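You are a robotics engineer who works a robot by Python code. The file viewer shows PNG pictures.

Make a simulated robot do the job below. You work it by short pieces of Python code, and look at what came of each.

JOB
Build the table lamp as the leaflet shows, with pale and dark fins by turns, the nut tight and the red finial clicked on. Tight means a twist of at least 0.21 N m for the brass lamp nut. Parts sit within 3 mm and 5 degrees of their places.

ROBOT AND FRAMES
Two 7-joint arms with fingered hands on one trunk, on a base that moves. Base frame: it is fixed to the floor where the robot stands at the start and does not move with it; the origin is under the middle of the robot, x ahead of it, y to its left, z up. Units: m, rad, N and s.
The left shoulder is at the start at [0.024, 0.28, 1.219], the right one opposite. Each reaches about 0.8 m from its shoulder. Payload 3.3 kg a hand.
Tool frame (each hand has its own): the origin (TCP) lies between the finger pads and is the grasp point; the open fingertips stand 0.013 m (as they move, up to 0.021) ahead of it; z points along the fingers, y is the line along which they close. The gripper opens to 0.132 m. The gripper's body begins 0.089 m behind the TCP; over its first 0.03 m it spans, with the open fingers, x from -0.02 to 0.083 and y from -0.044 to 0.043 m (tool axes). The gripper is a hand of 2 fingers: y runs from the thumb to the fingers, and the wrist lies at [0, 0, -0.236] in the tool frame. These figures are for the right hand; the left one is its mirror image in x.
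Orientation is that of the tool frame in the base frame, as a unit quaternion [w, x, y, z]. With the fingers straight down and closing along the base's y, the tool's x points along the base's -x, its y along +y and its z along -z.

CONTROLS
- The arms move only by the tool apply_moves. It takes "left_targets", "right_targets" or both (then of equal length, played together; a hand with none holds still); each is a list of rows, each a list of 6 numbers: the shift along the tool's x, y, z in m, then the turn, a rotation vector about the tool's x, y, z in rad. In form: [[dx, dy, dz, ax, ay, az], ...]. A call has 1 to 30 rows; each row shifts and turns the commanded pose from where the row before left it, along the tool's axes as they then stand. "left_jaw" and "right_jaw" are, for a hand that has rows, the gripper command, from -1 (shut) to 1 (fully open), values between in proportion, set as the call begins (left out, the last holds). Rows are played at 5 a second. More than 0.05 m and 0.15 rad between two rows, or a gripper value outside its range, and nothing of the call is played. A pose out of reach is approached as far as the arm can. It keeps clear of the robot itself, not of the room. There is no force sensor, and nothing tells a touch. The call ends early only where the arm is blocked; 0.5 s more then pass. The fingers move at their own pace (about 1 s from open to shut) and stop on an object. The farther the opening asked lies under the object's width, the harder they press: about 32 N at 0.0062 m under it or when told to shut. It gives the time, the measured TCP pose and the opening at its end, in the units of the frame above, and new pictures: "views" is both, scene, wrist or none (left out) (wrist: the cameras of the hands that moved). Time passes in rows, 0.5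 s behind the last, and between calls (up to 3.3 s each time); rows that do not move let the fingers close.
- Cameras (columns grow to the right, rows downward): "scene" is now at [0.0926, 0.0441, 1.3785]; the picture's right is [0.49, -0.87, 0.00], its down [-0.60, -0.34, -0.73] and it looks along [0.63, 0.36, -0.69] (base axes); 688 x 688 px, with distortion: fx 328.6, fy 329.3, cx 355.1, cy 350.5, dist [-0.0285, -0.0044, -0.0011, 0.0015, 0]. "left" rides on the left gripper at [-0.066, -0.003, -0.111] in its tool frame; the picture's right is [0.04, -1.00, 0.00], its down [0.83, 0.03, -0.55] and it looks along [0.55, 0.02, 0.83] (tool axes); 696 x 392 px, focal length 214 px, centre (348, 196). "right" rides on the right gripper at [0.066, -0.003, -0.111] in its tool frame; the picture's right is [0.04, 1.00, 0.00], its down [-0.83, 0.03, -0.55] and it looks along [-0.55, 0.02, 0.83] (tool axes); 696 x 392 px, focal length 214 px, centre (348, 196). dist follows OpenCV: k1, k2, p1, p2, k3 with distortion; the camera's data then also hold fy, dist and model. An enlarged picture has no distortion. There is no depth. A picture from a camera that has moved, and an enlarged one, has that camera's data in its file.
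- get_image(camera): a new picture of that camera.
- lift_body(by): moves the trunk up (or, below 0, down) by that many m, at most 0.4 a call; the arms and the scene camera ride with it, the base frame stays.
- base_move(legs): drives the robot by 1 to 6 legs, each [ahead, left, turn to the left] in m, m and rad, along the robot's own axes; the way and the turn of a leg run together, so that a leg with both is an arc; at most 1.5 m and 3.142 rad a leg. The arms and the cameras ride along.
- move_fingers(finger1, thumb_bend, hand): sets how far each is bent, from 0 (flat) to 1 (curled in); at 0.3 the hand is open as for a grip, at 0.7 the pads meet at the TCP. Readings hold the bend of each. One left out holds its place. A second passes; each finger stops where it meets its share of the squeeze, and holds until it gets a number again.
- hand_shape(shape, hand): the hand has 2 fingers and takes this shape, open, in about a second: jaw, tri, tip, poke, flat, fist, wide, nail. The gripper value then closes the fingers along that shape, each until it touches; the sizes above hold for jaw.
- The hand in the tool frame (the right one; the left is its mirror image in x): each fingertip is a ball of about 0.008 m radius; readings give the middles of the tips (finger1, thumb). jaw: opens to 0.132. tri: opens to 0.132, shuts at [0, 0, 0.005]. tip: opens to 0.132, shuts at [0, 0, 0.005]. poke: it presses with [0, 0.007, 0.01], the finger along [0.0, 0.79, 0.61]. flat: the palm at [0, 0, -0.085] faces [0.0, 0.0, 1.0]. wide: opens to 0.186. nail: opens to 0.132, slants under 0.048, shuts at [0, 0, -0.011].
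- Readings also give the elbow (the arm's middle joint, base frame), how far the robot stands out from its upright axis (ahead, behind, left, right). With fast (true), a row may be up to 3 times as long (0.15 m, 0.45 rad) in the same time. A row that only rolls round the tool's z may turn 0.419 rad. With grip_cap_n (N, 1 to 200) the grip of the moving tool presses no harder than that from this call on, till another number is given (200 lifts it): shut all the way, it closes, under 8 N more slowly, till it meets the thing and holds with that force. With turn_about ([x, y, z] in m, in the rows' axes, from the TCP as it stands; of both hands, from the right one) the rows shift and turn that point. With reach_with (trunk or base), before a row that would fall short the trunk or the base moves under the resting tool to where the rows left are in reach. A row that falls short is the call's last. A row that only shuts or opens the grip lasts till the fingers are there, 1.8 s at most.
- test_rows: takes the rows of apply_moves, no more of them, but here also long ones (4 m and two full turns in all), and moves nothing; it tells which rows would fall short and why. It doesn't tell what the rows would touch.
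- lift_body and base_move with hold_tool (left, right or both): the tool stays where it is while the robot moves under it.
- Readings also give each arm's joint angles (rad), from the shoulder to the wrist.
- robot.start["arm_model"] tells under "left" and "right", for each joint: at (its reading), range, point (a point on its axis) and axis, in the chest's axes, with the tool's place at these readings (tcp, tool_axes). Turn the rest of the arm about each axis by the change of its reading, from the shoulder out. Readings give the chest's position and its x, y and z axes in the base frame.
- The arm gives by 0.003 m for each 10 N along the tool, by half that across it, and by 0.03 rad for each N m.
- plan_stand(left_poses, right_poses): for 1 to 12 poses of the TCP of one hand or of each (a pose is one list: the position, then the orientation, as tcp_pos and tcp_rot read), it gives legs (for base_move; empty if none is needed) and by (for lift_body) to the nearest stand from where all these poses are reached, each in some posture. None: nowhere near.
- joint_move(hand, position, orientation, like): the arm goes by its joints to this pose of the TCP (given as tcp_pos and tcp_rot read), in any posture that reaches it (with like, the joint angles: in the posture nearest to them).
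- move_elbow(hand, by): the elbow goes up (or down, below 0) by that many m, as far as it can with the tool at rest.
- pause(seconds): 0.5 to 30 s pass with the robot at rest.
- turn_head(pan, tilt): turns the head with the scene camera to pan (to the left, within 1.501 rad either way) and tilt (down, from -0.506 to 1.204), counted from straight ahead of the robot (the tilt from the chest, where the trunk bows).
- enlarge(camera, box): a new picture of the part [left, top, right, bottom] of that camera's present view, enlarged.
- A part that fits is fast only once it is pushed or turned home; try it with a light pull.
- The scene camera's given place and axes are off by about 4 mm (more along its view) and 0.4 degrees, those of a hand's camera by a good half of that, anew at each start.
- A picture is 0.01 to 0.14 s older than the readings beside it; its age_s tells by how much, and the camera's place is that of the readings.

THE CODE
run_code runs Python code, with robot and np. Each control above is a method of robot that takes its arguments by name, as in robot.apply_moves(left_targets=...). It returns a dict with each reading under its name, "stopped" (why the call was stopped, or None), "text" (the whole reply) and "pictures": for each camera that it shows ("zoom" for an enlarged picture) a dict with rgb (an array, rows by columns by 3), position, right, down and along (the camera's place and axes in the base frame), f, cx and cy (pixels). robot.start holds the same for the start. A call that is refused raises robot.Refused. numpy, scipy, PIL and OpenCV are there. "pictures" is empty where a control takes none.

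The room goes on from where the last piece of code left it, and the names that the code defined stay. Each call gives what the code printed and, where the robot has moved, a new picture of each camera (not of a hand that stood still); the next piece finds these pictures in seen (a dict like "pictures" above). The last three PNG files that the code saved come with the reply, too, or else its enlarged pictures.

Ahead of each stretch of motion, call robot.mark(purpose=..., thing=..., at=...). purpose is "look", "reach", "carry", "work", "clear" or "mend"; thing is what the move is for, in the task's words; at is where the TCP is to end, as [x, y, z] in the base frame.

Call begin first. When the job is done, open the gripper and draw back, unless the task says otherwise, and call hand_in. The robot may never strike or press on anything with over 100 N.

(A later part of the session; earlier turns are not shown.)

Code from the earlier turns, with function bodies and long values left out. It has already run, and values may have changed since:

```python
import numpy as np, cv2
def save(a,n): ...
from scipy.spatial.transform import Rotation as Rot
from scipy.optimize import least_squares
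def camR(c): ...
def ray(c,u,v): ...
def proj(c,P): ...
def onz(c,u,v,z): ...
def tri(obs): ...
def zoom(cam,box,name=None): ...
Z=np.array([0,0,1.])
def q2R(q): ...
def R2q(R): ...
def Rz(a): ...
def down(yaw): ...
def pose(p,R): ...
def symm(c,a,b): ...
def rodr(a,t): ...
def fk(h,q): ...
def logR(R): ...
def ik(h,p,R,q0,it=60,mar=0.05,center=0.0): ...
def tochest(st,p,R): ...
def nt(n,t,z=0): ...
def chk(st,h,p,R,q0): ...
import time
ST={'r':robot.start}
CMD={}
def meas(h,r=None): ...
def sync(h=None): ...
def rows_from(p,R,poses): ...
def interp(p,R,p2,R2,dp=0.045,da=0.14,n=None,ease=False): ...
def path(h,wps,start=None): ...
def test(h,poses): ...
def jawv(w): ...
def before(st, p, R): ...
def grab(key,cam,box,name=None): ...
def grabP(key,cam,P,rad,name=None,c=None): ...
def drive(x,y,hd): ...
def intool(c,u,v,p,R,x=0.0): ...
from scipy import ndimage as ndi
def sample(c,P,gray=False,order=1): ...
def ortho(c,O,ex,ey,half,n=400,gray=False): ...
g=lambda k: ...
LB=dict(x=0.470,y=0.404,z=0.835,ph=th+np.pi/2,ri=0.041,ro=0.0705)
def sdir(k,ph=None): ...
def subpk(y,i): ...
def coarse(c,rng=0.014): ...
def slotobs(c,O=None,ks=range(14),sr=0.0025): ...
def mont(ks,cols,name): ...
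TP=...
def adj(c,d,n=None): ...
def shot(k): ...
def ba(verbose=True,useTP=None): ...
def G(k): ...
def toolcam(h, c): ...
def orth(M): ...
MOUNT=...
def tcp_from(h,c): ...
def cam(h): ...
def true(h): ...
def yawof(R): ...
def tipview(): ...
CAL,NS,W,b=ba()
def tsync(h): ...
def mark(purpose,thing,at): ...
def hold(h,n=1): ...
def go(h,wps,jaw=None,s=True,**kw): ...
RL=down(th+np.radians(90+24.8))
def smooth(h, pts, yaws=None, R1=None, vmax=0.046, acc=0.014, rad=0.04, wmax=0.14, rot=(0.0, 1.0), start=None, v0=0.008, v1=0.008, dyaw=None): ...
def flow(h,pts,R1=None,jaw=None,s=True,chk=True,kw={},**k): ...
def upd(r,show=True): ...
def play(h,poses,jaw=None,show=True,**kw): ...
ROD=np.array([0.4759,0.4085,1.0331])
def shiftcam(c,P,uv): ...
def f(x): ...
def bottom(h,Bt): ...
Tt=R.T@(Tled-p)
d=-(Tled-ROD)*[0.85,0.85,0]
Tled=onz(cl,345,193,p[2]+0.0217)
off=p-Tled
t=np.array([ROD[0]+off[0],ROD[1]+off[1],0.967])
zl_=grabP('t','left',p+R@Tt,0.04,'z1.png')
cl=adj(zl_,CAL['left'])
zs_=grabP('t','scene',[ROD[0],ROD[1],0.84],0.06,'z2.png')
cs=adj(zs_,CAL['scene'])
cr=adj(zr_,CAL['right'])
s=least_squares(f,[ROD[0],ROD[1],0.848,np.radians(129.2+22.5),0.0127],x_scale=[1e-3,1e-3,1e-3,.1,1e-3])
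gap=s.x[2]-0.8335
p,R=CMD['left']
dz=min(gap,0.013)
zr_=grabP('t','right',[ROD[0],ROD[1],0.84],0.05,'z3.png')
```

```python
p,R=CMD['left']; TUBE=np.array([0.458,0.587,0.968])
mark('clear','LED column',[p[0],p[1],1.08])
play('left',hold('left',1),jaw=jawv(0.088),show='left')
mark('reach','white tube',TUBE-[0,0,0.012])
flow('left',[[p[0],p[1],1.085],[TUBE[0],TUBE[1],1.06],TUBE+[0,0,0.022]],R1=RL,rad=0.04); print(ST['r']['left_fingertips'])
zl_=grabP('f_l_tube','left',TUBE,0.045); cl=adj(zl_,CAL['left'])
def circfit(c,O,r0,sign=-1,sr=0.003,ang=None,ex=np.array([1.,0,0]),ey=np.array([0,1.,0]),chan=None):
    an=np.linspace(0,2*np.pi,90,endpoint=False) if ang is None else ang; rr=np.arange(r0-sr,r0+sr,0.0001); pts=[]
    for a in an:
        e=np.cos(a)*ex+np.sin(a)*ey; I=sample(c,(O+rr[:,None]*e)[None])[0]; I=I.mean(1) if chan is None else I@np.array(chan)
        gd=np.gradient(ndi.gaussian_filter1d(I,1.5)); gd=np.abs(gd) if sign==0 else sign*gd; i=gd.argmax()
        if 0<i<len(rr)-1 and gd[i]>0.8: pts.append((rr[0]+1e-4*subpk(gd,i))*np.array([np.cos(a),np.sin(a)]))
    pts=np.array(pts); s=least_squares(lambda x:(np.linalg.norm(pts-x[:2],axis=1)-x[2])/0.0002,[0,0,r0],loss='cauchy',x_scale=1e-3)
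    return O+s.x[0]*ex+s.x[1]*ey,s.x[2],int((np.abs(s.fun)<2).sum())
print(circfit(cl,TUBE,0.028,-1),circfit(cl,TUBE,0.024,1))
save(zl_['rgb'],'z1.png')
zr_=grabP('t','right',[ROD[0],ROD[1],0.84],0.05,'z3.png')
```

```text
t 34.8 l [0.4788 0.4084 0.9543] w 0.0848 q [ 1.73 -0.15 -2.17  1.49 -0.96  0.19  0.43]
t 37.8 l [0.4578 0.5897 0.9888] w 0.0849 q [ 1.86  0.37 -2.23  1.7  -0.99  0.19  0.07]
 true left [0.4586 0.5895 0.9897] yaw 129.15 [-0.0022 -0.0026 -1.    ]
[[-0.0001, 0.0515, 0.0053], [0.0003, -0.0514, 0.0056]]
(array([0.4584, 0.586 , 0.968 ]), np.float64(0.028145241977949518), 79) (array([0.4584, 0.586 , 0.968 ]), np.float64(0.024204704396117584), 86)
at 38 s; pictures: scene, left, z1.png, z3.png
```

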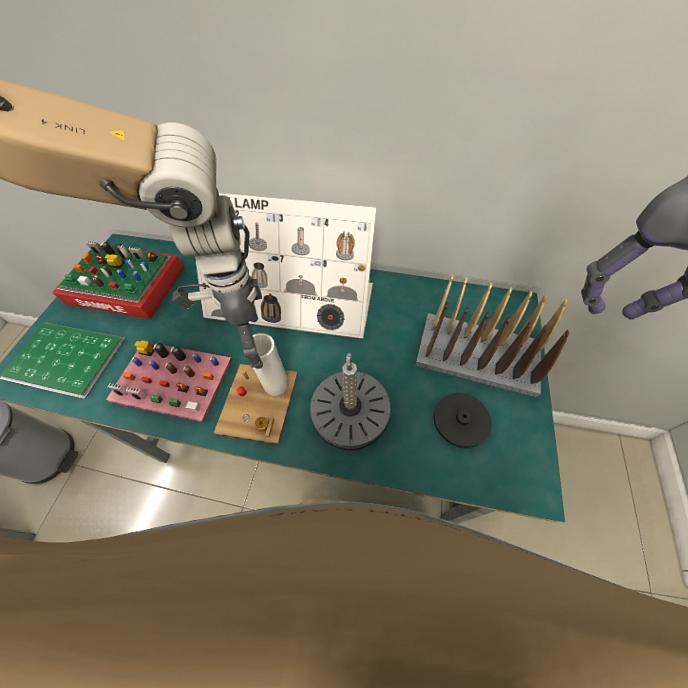

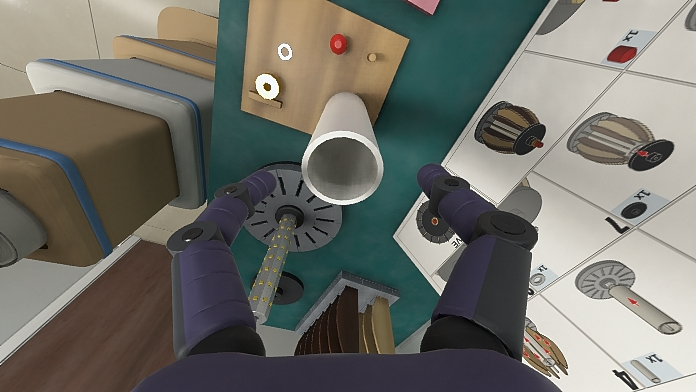

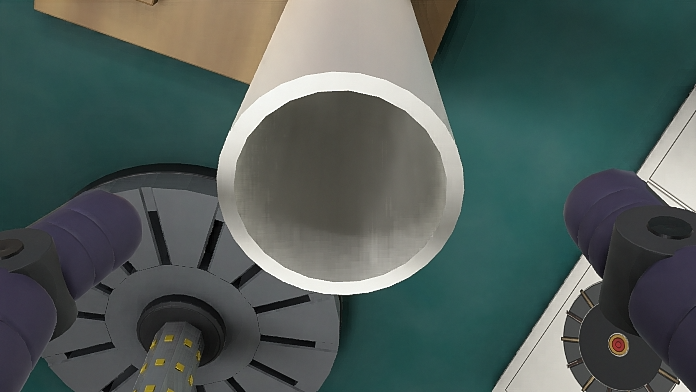

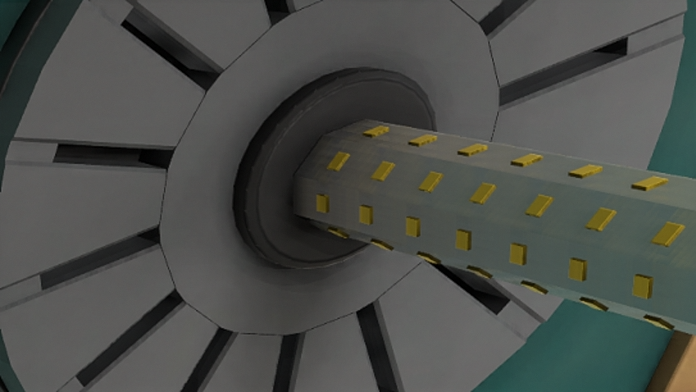

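```python
import re,ast
def _tips(h,row):
    t=robot.test_rows(**{h+'_targets':[[float(x) for x in row]]})['text']
    return np.array(ast.literal_eval(re.search(r'\(base frame\): (\[\[.*?\]\])',t).group(1))).mean(0)
def cmdpose(h,n=4):
    ft=np.array(ST['r'][h+'_fingertips']).mean(0); rng=np.random.default_rng(0)
    D=np.r_[np.eye(3)[[0,2]]*1.5,-np.eye(3)[[0,2]]*1.5,rng.uniform(-.004,.004,(n,3))]
    Y=np.array([_tips(h,np.r_[d,0,0,0]) for d in D]); X=D+ft
    H=(Y-Y.mean(0)).T@(X-X.mean(0)); U,_,Vt=np.linalg.svd(H); R=U@np.diag([1,1,np.linalg.det(U@Vt)])@Vt
    return (Y-X@R.T).mean(0),R
t0=time.time(); pc,Rc=cmdpose('left'); print(time.time()-t0,pc,np.degrees(yawof(Rc)),Rc[:,2]); print(true('left')[0]-pc)
pc,Rc=cmdpose('right'); print(pc,np.degrees(yawof(Rc)),Rc[:,2]); p,R=true('right'); print(p-pc,R[:,2],np.degrees(yawof(R)))
```

```text
5.989997386932373 [0.4581 0.5884 0.9899] 129.12210265355546 [-0.0036  0.0001 -1.    ]
[ 0.0005  0.0011 -0.0002]
[0.5707 0.1183 1.1977] 14.990481164241515 [-0.0006  0.0017 -1.    ]
[-0.0003  0.0003 -0.0008] [ 0.0005  0.0023 -1.    ] 14.890214841620288
at 38 s; pictures: scene
```

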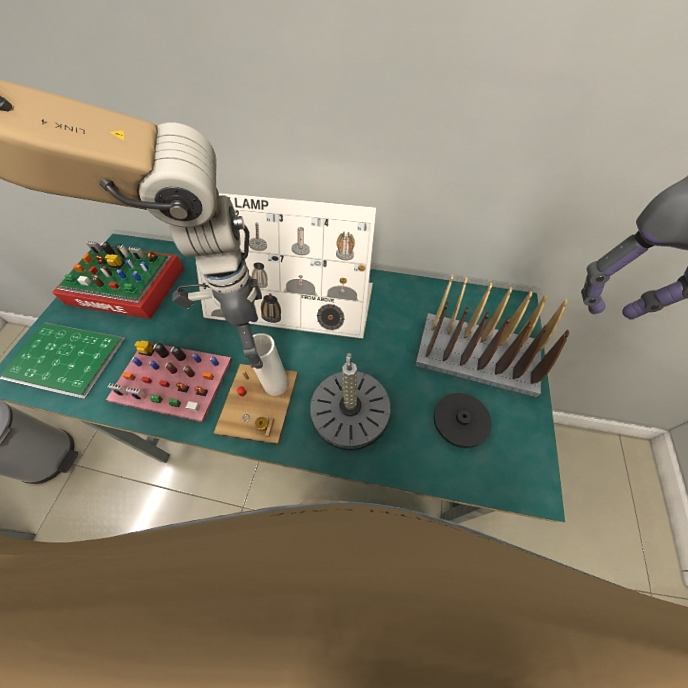

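```python
CMD['right']=(pc,Rc); CMD['left']=cmdpose('left')
def camat(h,c,pose):
    p,R=pose; mp,mR=MOUNT[h]; o=dict(c); o['position']=p+R@mp; M=R@mR; o['right'],o['down'],o['along']=M[:,0],M[:,1],M[:,2]; return adj(o,CAL[h])
def basefit(c,ob):
    o=np.array(ob); a=LB['ph']+o[:,0]*2*np.pi/14; rr=np.where(o[:,1]==0,LB['ri'],LB['ro'])
    def f(x):
        P=np.c_[LB['x']+x[0]+rr*np.cos(a+x[2]),LB['y']+x[1]+rr*np.sin(a+x[2]),np.full(len(o),LB['z'])]
        return (proj(c,P)-o[:,2:4]).ravel()
    s=least_squares(f,[0,0,0],loss='soft_l1',x_scale=[1e-3,1e-3,1e-2]); return s.x,np.sqrt((s.fun**2).mean()),len(o)
OL=np.array([LB['x'],LB['y'],LB['z']])
def hyp(h):
    z=grabP('t',h,OL,0.085); c=adj(z,CAL[h]); _,ob=slotobs(c,coarse(c,0.004))
    for n,cc in (('cam',c),('cmd',camat(h,z,CMD[h])),('read',camat(h,z,meas(h)))): print(h,n,basefit(cc,ob))
hyp('left'); hyp('right')
```

```text
left cam (array([ 0.0014, -0.0005,  0.0025]), np.float64(0.602877715124855), 13)
left cmd (array([ 0.0005, -0.0009,  0.0021]), np.float64(0.633107658217489), 13)
left read (array([-0.0007,  0.0012,  0.0001]), np.float64(0.7171621036109276), 13)
right cam (array([-0.0005, -0.0006, -0.0024]), np.float64(0.7113059045257771), 13)
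right cmd (array([-0.0012, -0.0009, -0.0003]), np.float64(0.6445366944971745), 13)
right read (array([-0.0006, -0.0018,  0.0015]), np.float64(0.6176882508199907), 13)
at 38 s; pictures: scene, 208_zoom.png, 210_zoom.png
```

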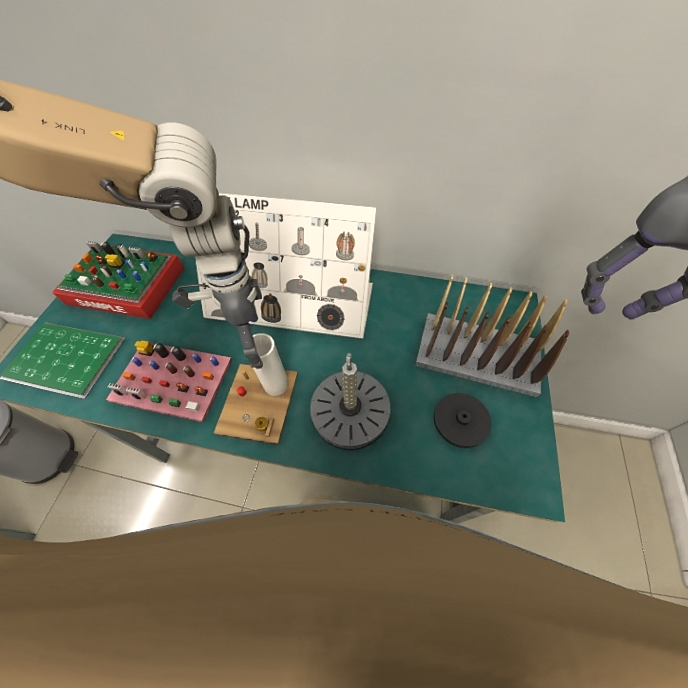

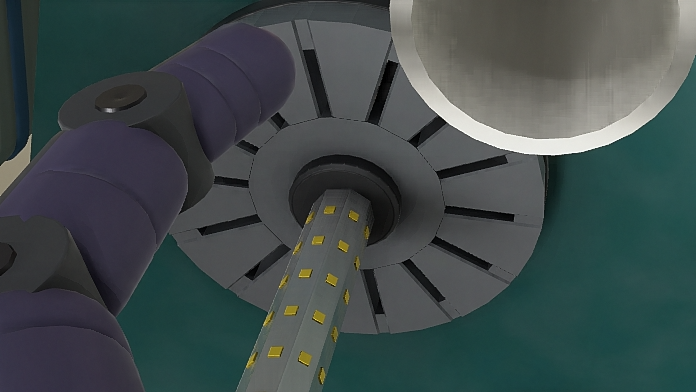

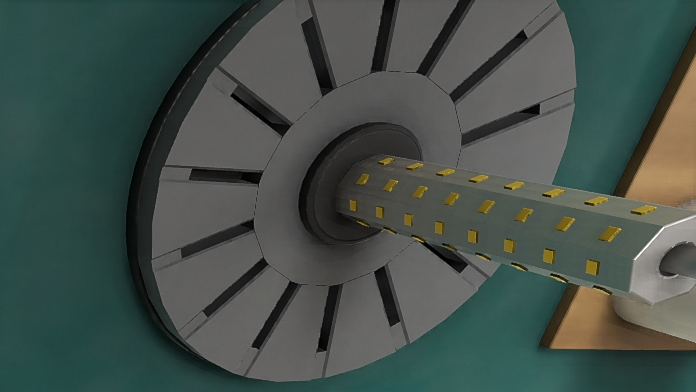

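```python
ELOG=[]
def report(h):
    pc,Rc=CMD[h]; p,R=true(h); pm,Rm=meas(h); e=np.r_[p-pc,logR(R@Rc.T)]; e2=np.r_[pm-pc,logR(Rm@Rc.T)]; ELOG.append((h,e,e2))
    print(' cmd',pc,'yaw %.1f'%np.degrees(yawof(Rc)),'cam-cmd',(e*1000).round(1),'read-cmd',(e2[:3]*1000).round(1),'tips',(np.array(ST['r'][h+'_fingertips'])[:,1:]*1000).round(1).tolist())
    return e
def go(h,wps,jaw=None,**kw):
    r=play(h,path(h,wps),jaw=jaw,show=h,**kw); report(h); return r
def flow(h,pts,R1=None,jaw=None,chk=True,kw={},**k):
    ps=smooth(h,pts,R1=R1,**k)
    if chk:
        p,R=CMD[h]; sub=ps if len(ps)<=30 else ps[1::2]+[ps[-1]]
        t=robot.test_rows(**{h+'_targets':rows_from(p,R,sub[:30])})['text']
        if 'every row is in reach' not in t: print(t); raise RuntimeError('reach')
    r=play(h,ps,jaw=jaw,show=h,**kw); report(h); return r
def grip(h,jaw=-1,**kw):
    r=play(h,hold(h,1),jaw=jaw,show=h,**kw); report(h); return r
def play(h,poses,jaw=None,show=True,**kw):
    r=None
    for i in range(0,len(poses),30):
        ch=poses[i:i+30]; a={h+'_targets':rows_from(*CMD[h],ch)}
        if jaw is not None and i==0: a[h+'_jaw']=float(jaw)
        last=i+30>=len(poses)
        r=robot.apply_moves(**a,**kw); upd(r,show if (last or r['stopped']) else False)
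        CMD[h]=ch[-1]
        if r['stopped']: CMD[h]=cmdpose(h); raise RuntimeError('stopped: '+str(r['stopped']))
    return r
cl=camat('left',g('f_l_tube'),CMD['left']); Tc=circfit(cl,TUBE,0.028,-1)[0]; print(Tc)
gt=np.array([0.7*Tc[0]+0.3*0.4584,0.7*Tc[1]+0.3*0.586,0.953])
flow('left',[gt],R1=RL,chk=False)
if abs(ELOG[-1][1][2])<0.003: grip('left')
zl_=grabP('t','left',TUBE,0.045,'z1.png'); p,R=CMD['left']; print(R.T@(circfit(camat('left',zl_,CMD['left']),TUBE,0.028,-1)[0]-p))
```

```text
[0.458  0.5848 0.968 ]
t 38.8 l [0.4574 0.5866 0.9508] w 0.0849 q [ 1.73  0.36 -2.21  1.63 -0.98  0.12  0.03]
 cmd [0.4581 0.5852 0.953 ] yaw 129.2 cam-cmd [ 0.4  1.1  0.3 -1.7  4.4 -2.6] read-cmd [-0.7  1.4 -2.2] tips [[51.5, 5.3], [-51.4, 5.6]]
t 41.9 l [0.4573 0.5865 0.9508] w 0.0456 q [ 1.73  0.36 -2.21  1.63 -0.98  0.12  0.03]
 cmd [0.4581 0.5852 0.953 ] yaw 129.2 cam-cmd [ 0.2  1.   0.4 -2.3  4.1 -2.1] read-cmd [-0.8  1.3 -2.2] tips [[19.7, 4.5], [-44.7, 4.2]]
[-0.001  -0.0021 -0.015 ]
at 42 s; pictures: scene, left, z1.png
```

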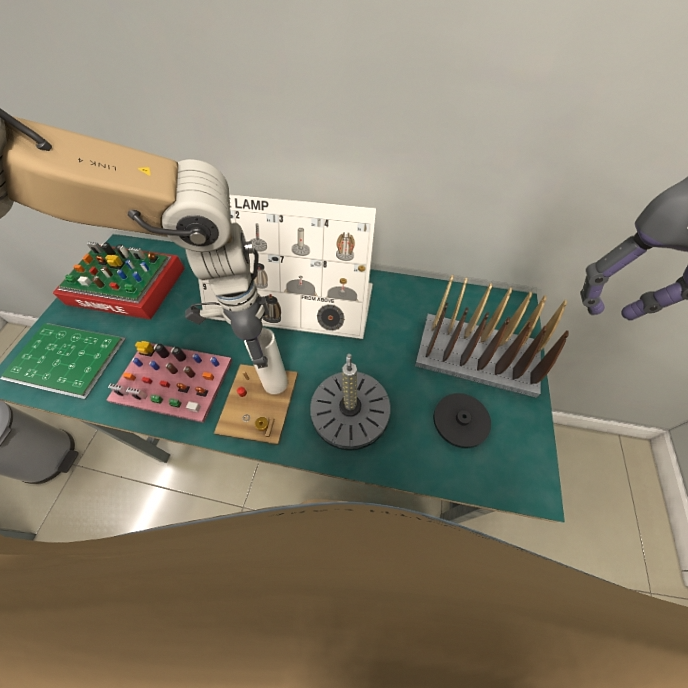

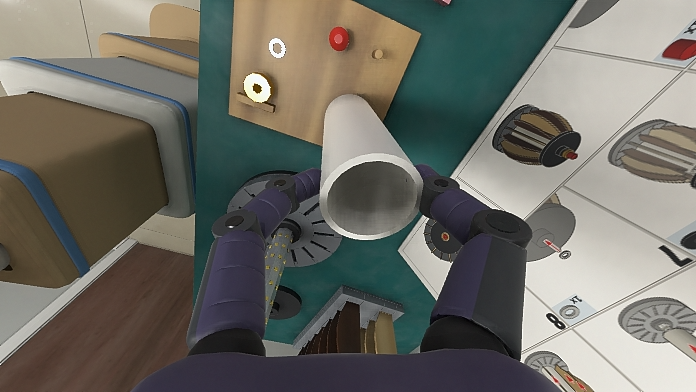

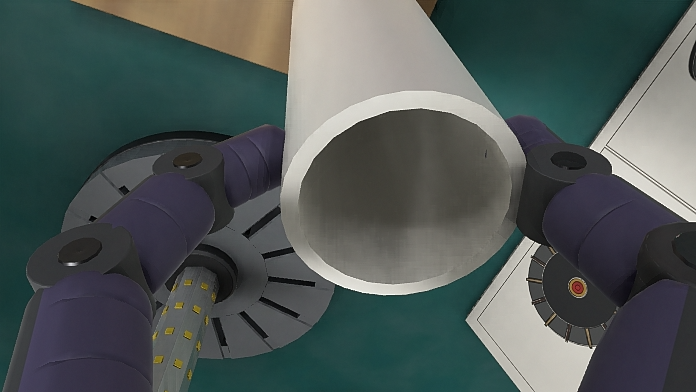

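```python
def cylfit(views,B0,T0,r,ts=(0.08,0.25,0.45,0.65,0.85),sr=12,show=None):
    # silhouettes of a cylinder with axis B0-T0 (z fixed): edge search across the outline
    B,Tp=np.array(B0,float),np.array(T0,float)
    def sil(c,B,Tp,t,sg):
        P=B+(Tp-B)*t; a=(Tp-B)/np.linalg.norm(Tp-B); v=np.array(c['position'])-P; v=v-a*(v@a); d=np.linalg.norm(v); v/=d; n=np.cross(a,v)
        return P+r*(v*r/d+sg*n*np.sqrt(1-(r/d)**2))
    for it,rng in enumerate((sr,sr/2)):
        ob=[]
        for c,tl in views:
            im=c['rgb'].astype(np.float32)
            for t,sg in tl:
                u0=proj(c,sil(c,B,Tp,t,sg))[0]; u1=proj(c,sil(c,B,Tp,t+0.02,sg))[0]; e=(u1-u0)/np.linalg.norm(u1-u0); n=np.array([-e[1],e[0]])
                s=np.arange(-rng,rng+.01,0.5); pts=u0+s[:,None,None]*n+np.linspace(-3,3,7)[None,:,None]*e
                I=cv2.remap(im,pts[...,0].astype(np.float32),pts[...,1].astype(np.float32),cv2.INTER_LINEAR).mean(1)
                gd=np.linalg.norm(np.gradient(ndi.gaussian_filter1d(I,1.5,axis=0),axis=0),axis=1); i=gd.argmax()
                if 0<i<len(s)-1 and gd[i]>1.5: ob.append((c,t,sg,u0+n*(s[0]+0.5*subpk(gd,i)),n))
        def f(x):
            B_=B+[x[0],x[1],0];T_=Tp+[x[2],x[3],0]; return [(proj(c,sil(c,B_,T_,t,sg))[0]-u)@n for c,t,sg,u,n in ob]
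        s=least_squares(f,np.zeros(4),loss='cauchy',x_scale=1e-3); B=B+[s.x[0],s.x[1],0]; Tp=Tp+[s.x[2],s.x[3],0]
    print('n',len(ob),'inl',(np.abs(s.fun)<1.5).sum())
    if show:
        ims=[]
        for c,tl in views:
            im=c['rgb'].copy()
            for t in np.linspace(0,1,21):
                for sg in(-1,1): u,v=proj(c,sil(c,B,Tp,t,sg))[0]; cv2.circle(im,(int(round(u)),int(round(v))),1,(255,0,0),-1)
            a=(Tp-B)/np.linalg.norm(Tp-B); e1=np.cross(a,[1,0,0]);e1/=np.linalg.norm(e1); e2=np.cross(a,e1)
            for P in(B,Tp):
                for an in np.linspace(0,6.283,40): u,v=proj(c,P+r*(np.cos(an)*e1+np.sin(an)*e2))[0]; cv2.circle(im,(int(round(u)),int(round(v))),1,(255,0,255),-1)
            ims.append(im)
        mont(ims,2 if len(ims)>1 else 1,show)
    return B,Tp
p,R=CMD['left']
Tg=circfit(camat('left',zl_,CMD['left']),p+R@[0,-0.012,-0.015],0.028,-1); print(Tg,R.T@(Tg[0]-p))
M=np.array([0.46,0.59,0.89])
cs=adj(grabP('t','scene',M,0.1),CAL['scene']); cl=camat('left',grabP('t','left',M+[0,0,0.02],0.07),CMD['left'])
TL=[(t,s) for t in np.linspace(0.03,0.8,12) for s in(-1,1)]
B,Tp=cylfit([(cs,TL),(cl,TL)],[0.458,0.586,0.808],Tg[0],0.028,show='z1.png'); print(B,Tp,R.T@(B-p),R.T@(Tp-p))
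```

```text
(array([0.468 , 0.5939, 0.968 ]), np.float64(0.027833786671554773), 21) [-0.0005 -0.0132 -0.015 ]
n 48 inl 48
[0.4587 0.5882 0.808 ] [0.4695 0.5933 0.968 ] [-0.002  -0.0024  0.145 ] [ 0.0009 -0.014  -0.015 ]
at 42 s; pictures: z1.png
```

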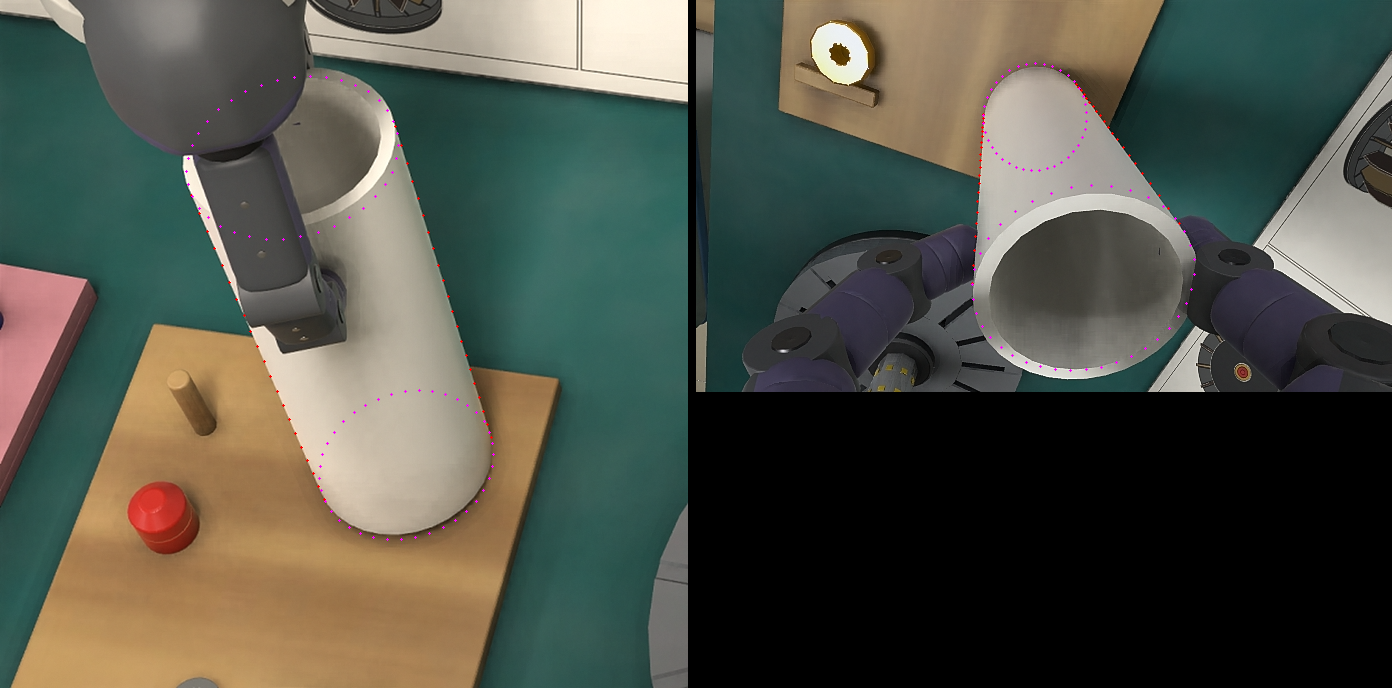

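```python
p,R=CMD['left']; tgt=np.array([ROD[0],ROD[1],1.2])-R@np.array([0,-0.008,0])
mark('carry','white tube',[ROD[0],ROD[1],0.97])
flow('left',[[p[0],p[1],1.2],tgt],R1=RL,rad=0.06)
p,R=CMD['left']; M=p+R@[0,-0.008,0.065]
zs_=grabP('t','scene',M,0.1,'z1.png'); zl_=grabP('t','left',M+[0,0,0.02],0.075,'z2.png');  zr_=grabP('t','right',M-[0,0,0.04],0.08,'z3.png')
```

```text
t 45.4 l [0.4687 0.4051 1.2004] w 0.0456 q [ 2.3  -0.05 -1.88  1.56 -1.23  0.72  0.4 ]
 cmd [0.4697 0.4034 1.2   ] yaw 129.2 cam-cmd [-1.5  0.7  1.5 -1.5  4.1 -2.1] read-cmd [-1.   1.7  0.4] tips [[19.7, 4.5], [-44.7, 4.2]]
at 45 s; pictures: scene, left, z1.png, z2.png, z3.png
```

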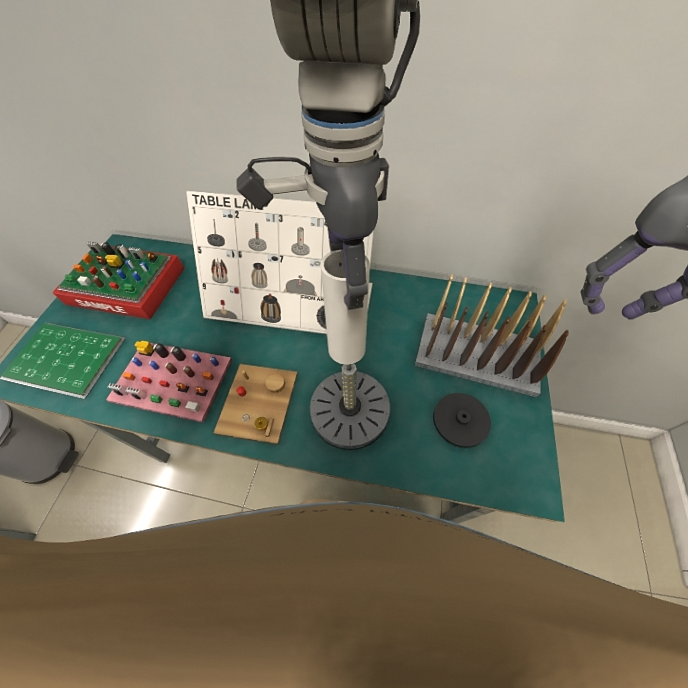

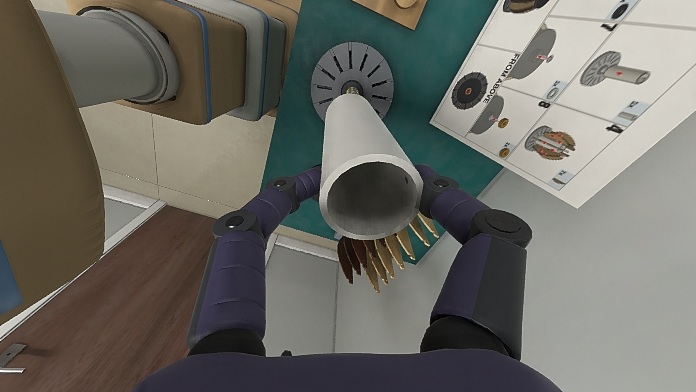

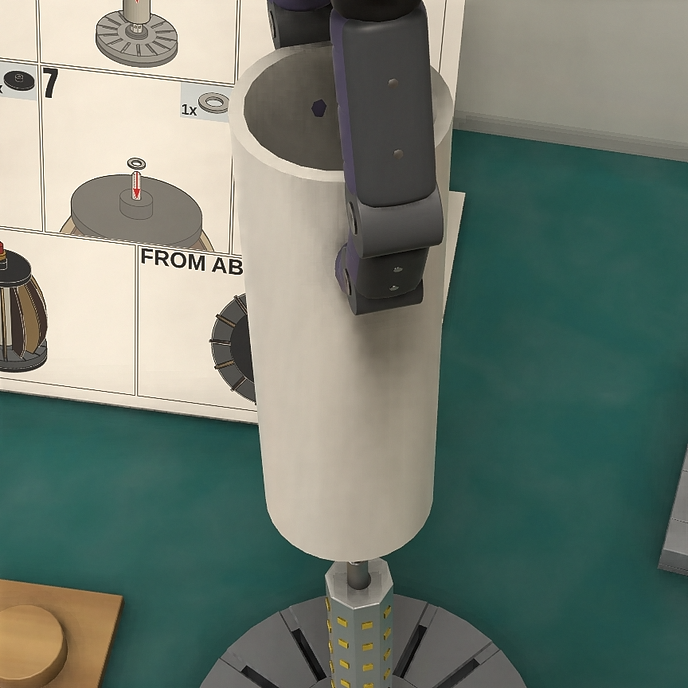

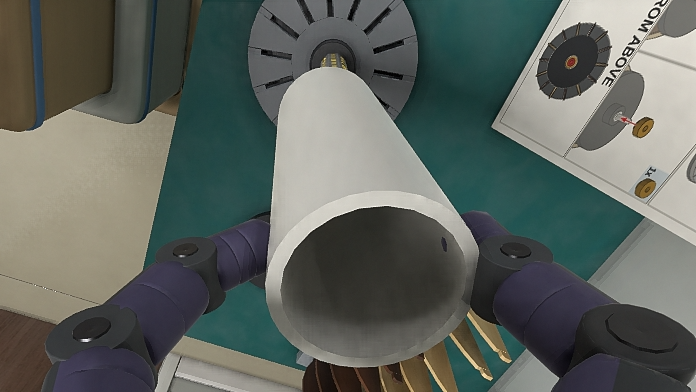

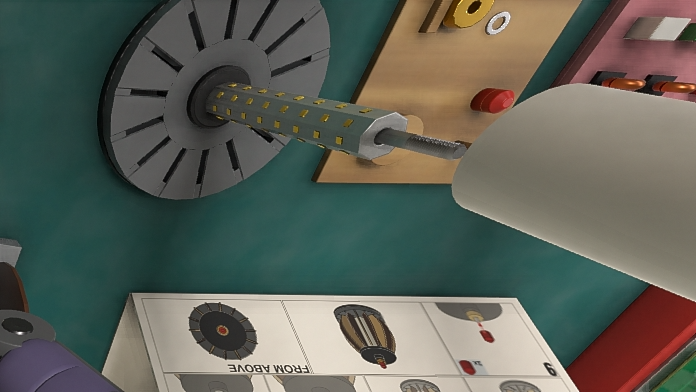

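```python
cs=adj(zs_,CAL['scene']); cl=adj(zl_,CAL['left']); cr=adj(zr_,CAL['right'])
p,R=CMD['left']
B,Tp=cylfit([(cs,TL),(cl,TL),(cr,[(t,s) for t in np.linspace(0.02,0.3,8) for s in(-1,1)])],p+R@[-0.002,-0.002,0.141],p+R@[0.001,-0.014,-0.019],0.028,show='z1.png'); print(B,Tp,R.T@(B-p),R.T@(Tp-p))
Bt=R.T@(B-p); a=(Tp-B)/np.linalg.norm(Tp-B); w=np.cross(a,Z); print(np.degrees(np.linalg.norm(w)))
R2=Rot.from_rotvec(w).as_matrix()@R
```

```text
n 62 inl 57
[0.4699 0.4077 1.059 ] [0.4803 0.4119 1.219 ] [-0.0031 -0.0028  0.141 ] [ 0.0002 -0.0135 -0.019 ]
4.005845225391701
at 45 s; pictures: z1.png
```

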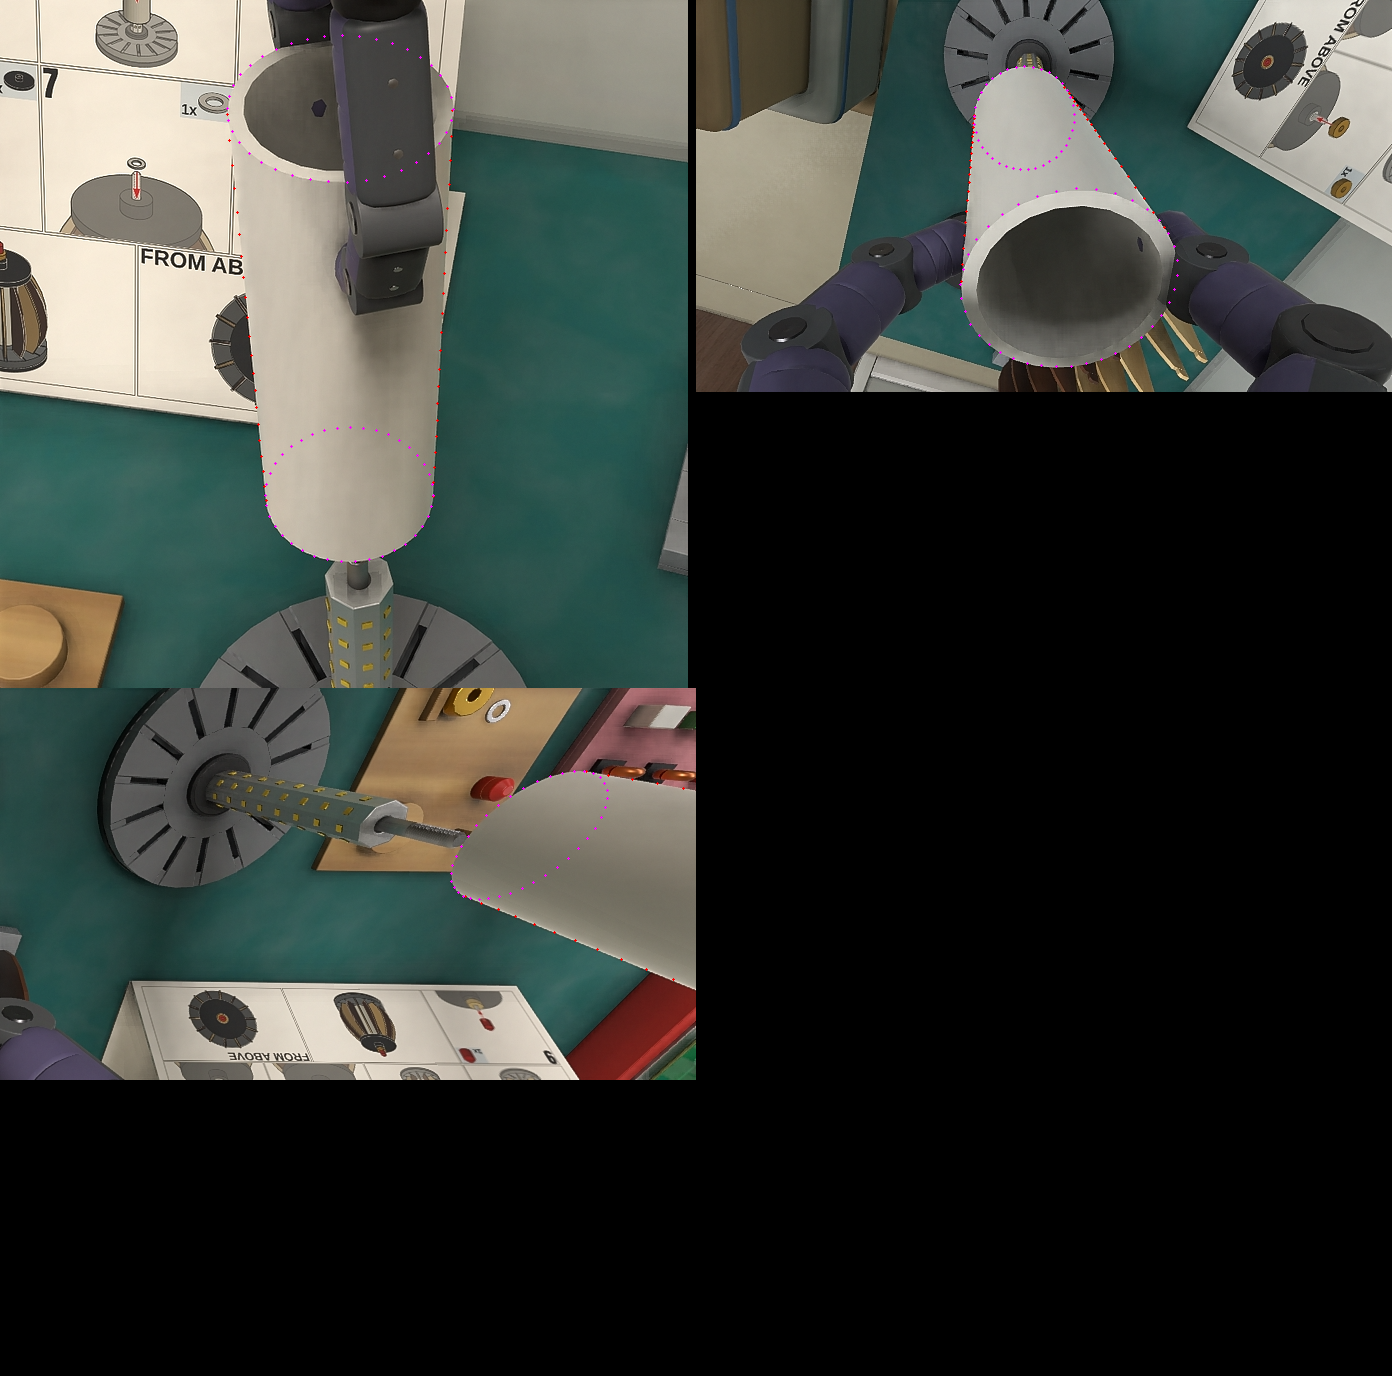

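```python
def at(B,R,Bt): return np.array(B)-R@Bt
AX=lambda z:np.array([ROD[0],ROD[1],z])
ps=path('left',[(at(AX(1.04),R2,Bt),R2,dict(n=3))]); ps+=smooth('left',[at(AX(0.839),R2,Bt)],start=ps[-1],vmax=0.035,v0=0.012,v1=0.005)
play('left',ps,show='left'); report('left')
def fixcam(name):
    z=grabP('t',name,OL,0.085); c=adj(z,CAL[name]); _,ob=slotobs(c,coarse(c,0.004)); x,rms,n=basefit(c,ob); print(name,'base offset',x,round(rms,2),n)
    return -np.array([x[0],x[1],0])
def view(name,P,rad,d=None,key='t'):
    c=adj(grabP(key,name,P,rad),CAL[name])
    if d is not None: c['position']=c['position']+d
    return c
D={n:fixcam(n) for n in('scene','right','left')}
vs=[view('scene',AX(0.9),0.08,D['scene']),view('right',AX(0.89),0.06,D['right']),view('left',AX(0.9),0.06,D['left'])]
TL2=[(t,s) for t in np.linspace(0.02,0.7,12) for s in(-1,1)]
B,Tp=cylfit([(c,TL2) for c in vs],AX(0.839),AX(0.999),0.028); print(B-AX(0),Tp-AX(0))
save(vs[1]['rgb'],'z1.png')
```

```text
t 48.0 l [0.4668 0.4016 0.9786] w 0.0453 q [ 1.81 -0.15 -2.12  1.65 -0.99  0.12  0.56]
 cmd [0.4666 0.4006 0.9795] yaw 129.2 cam-cmd [ 0.  -0.6 -0.1  0.7  1.  -2.3] read-cmd [ 0.2  1.  -0.9] tips [[19.7, 4.5], [-44.7, 4.2]]
scene base offset [-0.0001 -0.0001 -0.0007] 0.9 22
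right base offset [-0.0005 -0.0004 -0.0015] 1.47 11
left base offset [ 0.0001 -0.0007 -0.0007] 0.48 11
n 71 inl 71
[0.0022 0.0005 0.839 ] [ 0.002  -0.0009  0.999 ]
at 48 s; pictures: scene, left, z1.png
```

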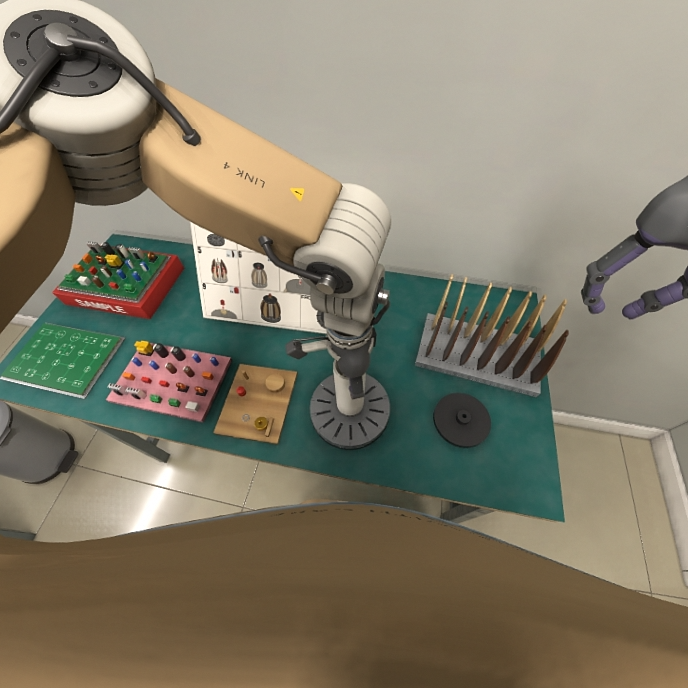

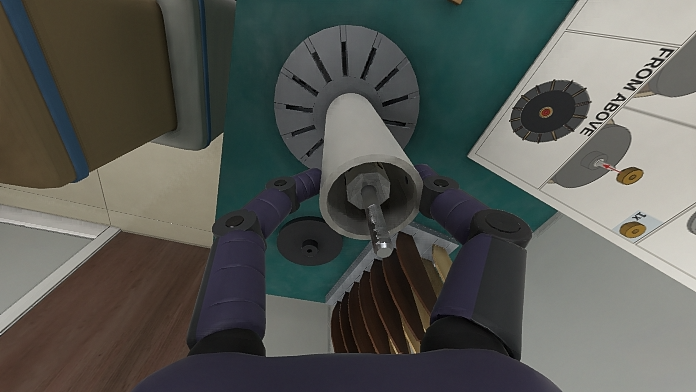

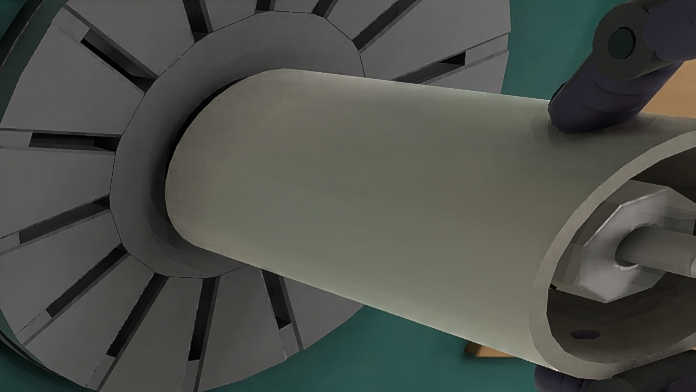

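```python
p,R=CMD['left']; e=np.array([0.0021,0.0003,0])
go('left',[(p-e-[0,0,0.002],R,dict(n=2)),(p-e-[0,0,0.0135],R,dict(n=3))])
D={n:fixcam(n) for n in('scene','right')}
vs=[view('scene',AX(0.85),0.05,D['scene']),view('right',AX(0.85),0.04,D['right'])]
ims=[]
for c in vs:
    im=c['rgb'].copy()
    for an in np.linspace(0,6.283,60): u,v=proj(c,AX(LB['z'])+0.028*np.array([np.cos(an),np.sin(an),0]))[0]; cv2.circle(im,(int(round(u)),int(round(v))),1,(255,0,255),-1)
    ims.append(im)
save(ims[0],'z1.png');save(ims[1],'z2.png')
```

```text
t 49.5 l [0.4644 0.401  0.9673] w 0.0455 q [ 1.79 -0.17 -2.15  1.65 -0.96  0.1   0.56]
 cmd [0.4645 0.4003 0.966 ] yaw 129.2 cam-cmd [ 1.  -0.6  1.2  2.8 -3.2 -1.5] read-cmd [-0.1  0.7  1.3] tips [[19.7, 4.5], [-44.7, 4.2]]
scene base offset [-0.0003 -0.0003 -0.0011] 0.83 22
right base offset [-0.0004 -0.0005 -0.0023] 1.15 12
at 49 s; pictures: scene, left, z1.png, z2.png
```

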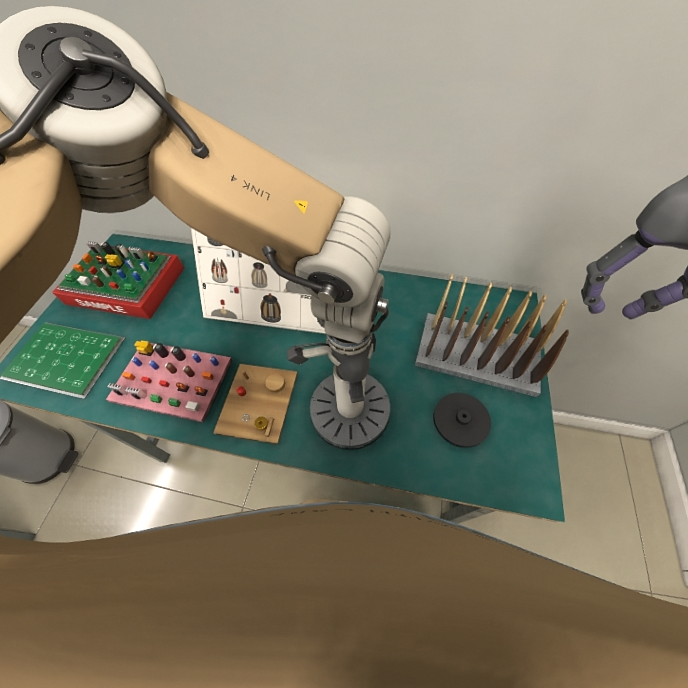

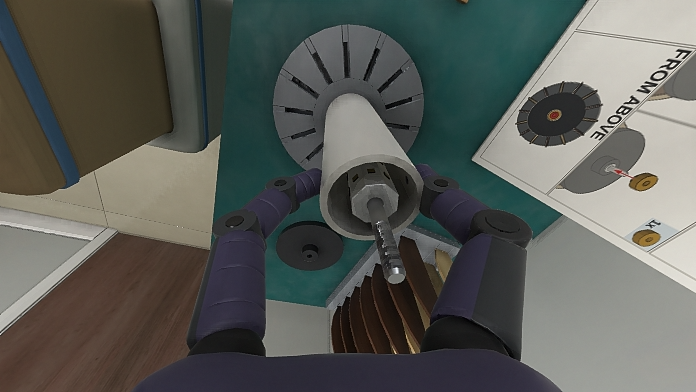

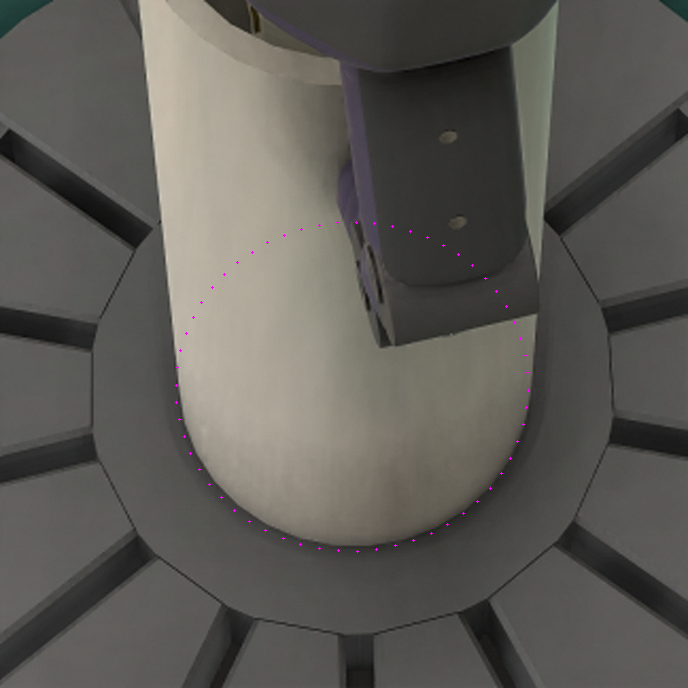

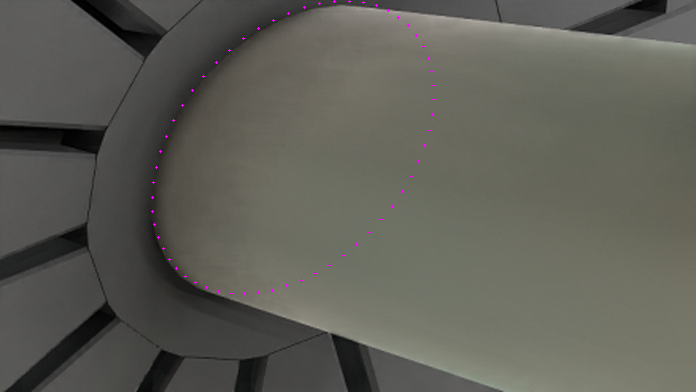

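```python
ra=np.radians(8.25); U=np.array([np.cos(ra),np.sin(ra),0]); V=np.array([-np.sin(ra),np.cos(ra),0]); FL=np.array([0.6441,0.3185,0.820])
def rk(u,v,z=0): return FL+u*U+v*V+z*Z
def tork(P): d=np.array(P)-FL; return np.array([d@U,d@V,d[2]])
for n in('P2','P3','P4'): print(n,tork(W[n]))
o=[ortho(G(k),rk(0.075,-0.14),-V,-U,(0.15,0.085),700).astype(np.uint8) for k in('c_s_rack','b_l_rack')]
mont(o,1,'z1.png')
c=view('scene',rk(0.035,-0.26,0.085),0.095,key='g_D7'); save(c['rgb'],'z2.png')
```

```text
P2 [ 0.1284 -0.0543  0.1616]
P3 [ 0.1278 -0.1058  0.1622]
P4 [ 0.1276 -0.146   0.1623]
at 49 s; pictures: z1.png, z2.png
```

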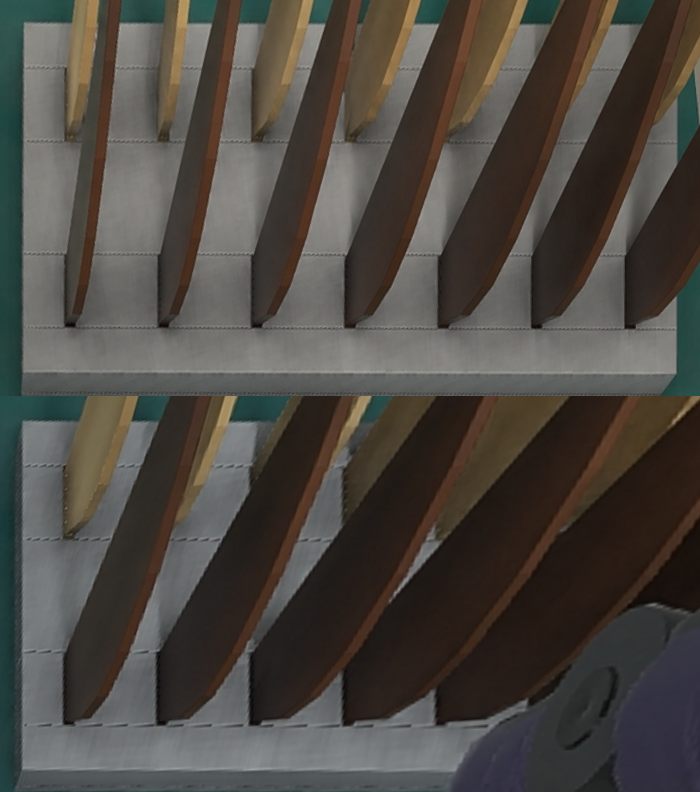

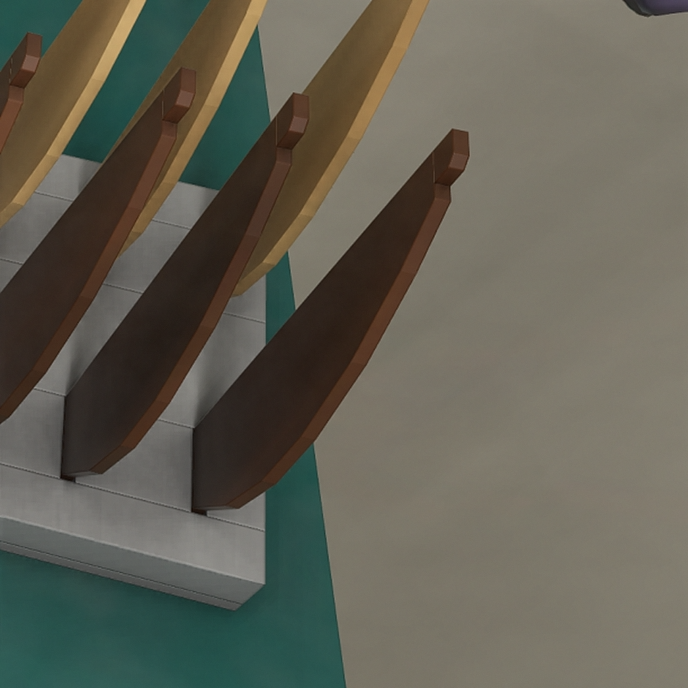

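```python
FT=dict(
D1=[('zs4',135,120),('c_s_rack',148,237),('b_s_rack',132,158),('b_l_rack',528,110),('c_l_rack',364,232)],
D2=[('zs4',217,138),('zr4',491,283),('c_s_rack',229,256),('b_s_rack',212,177),('b_l_rack',505,176),('c_l_rack',349,261)],
D3=[('zs4',304,155),('zr4',425,287),('c_s_rack',311,274),('b_s_rack',294,197),('c_l_rack',337,287)],
D4=[('zs4',394,173),('zr4',361,290),('c_s_rack',397,294),('b_s_rack',379,216),('c_l_rack',325,312)],
D5=[('zs4',486,191),('zr4',296,295),('c_s_rack',482,314),('c_l_rack',313,335)],
D6=[('zr4',251,297),('c_s_rack',546,327),('c_l_rack',307,350)],
D7=[('c_s_rack',635,349),('zr4',187,300),('b_s_rack',622,285),('c_l_rack',297,369)],
P1=[('zs4',183,41),('c_s_rack',170,127),('b_s_rack',179,67),('c_r_rack',497,374),('b_l_rack',688,67)],
P2=TP['P2'],P3=TP['P3'],P4=TP['P4'],
P5=[('zs4',511,102),('zr4',295,357),('c_s_rack',485,194),('b_s_rack',496,137),('c_r_rack',247,346)],
P6=[('zr4',252,359),('c_s_rack',545,207),('c_r_rack',201,340)],
P7=[('zr4',195,362),('c_s_rack',628,225),('c_r_rack',134,332)])
TOP={}
for n,o in FT.items():
    P,res=tri([(G(k),u,v) for k,u,v in o]); TOP[n]=tork(P); print(n,TOP[n],'lean',round(TOP[n][1]+0.0203+0.04*(int(n[1])-1),4),res)
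def finplane(n):
    i=int(n[1]); v0=-0.0203-0.04*(i-1); ez=Z+V*(TOP[n][1]-v0)/TOP[n][2]; ez/=np.linalg.norm(ez); return v0,ez
ims=[]
for n,k,ub in(('D7','g_D7',0.0508),('D1','c_l_rack',0.0508),('P1','b_l_fin',0.1305),('D1','b_l_rack',0.0508)):
    v0,ez=finplane(n); im=ortho(G(k),rk(ub-0.02,v0+0.0018)+0.08*ez,-U,-ez,(0.035,0.095),281).astype(np.uint8).copy()
    for x in range(0,281,40): im[:,x]=im[:,x]//2+[0,100,0]
    for y in range(20,im.shape[0],40): im[y]=im[y]//2+[0,100,0]
    ims.append(im)
mont(ims,4,'z1.png')
```

```text
D1 [ 0.0463 -0.0254  0.1626] lean -0.0051 [0.0003, 0.0014, 0.0003, 0.0005, 0.0013]
D2 [ 0.0456 -0.0651  0.1628] lean -0.0048 [0.0003, 0.0003, 0.0015, 0.0005, 0.0005, 0.0016]
D3 [ 0.0462 -0.1051  0.1625] lean -0.0048 [0.0001, 0.0007, 0.0015, 0.0002, 0.0018]
D4 [ 0.0457 -0.1453  0.1628] lean -0.005 [0.0004, 0.0001, 0.0014, 0.0006, 0.0018]
D5 [ 0.0449 -0.1856  0.1633] lean -0.0053 [0.0004, 0.0009, 0.0015, 0.0022]
D6 [ 0.0456 -0.214   0.1631] lean 0.0063 [0.0005, 0.0016, 0.0019]
D7 [ 0.0447 -0.2547  0.1616] lean 0.0056 [0.0025, 0.0018, 0.0031, 0.0011]
P1 [ 0.1274 -0.0255  0.1621] lean -0.0052 [0.0002, 0.0005, 0.0001, 0.0002, 0.0007]
P2 [ 0.1284 -0.0543  0.1617] lean 0.006 [0.0002, 0.0004, 0.0001, 0.0006, 0.0004]
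P3 [ 0.1277 -0.1058  0.1622] lean -0.0055 [0.0004, 0.0003, 0.0003, 0.0002, 0.0003]
P4 [ 0.1276 -0.146   0.1623] lean -0.0057 [0.0001, 0.0004, 0.0002, 0.0004, 0.0005]
P5 [ 0.1281 -0.1859  0.162 ] lean -0.0056 [0.0003, 0.0003, 0.0001, 0.0004, 0.0003]
P6 [ 0.1274 -0.2147  0.1624] lean 0.0056 [0.0007, 0.0001, 0.0008]
P7 [ 0.1271 -0.2546  0.1626] lean 0.0057 [0.0002, 0.0002, 0.0002]
at 49 s; pictures: z1.png
```

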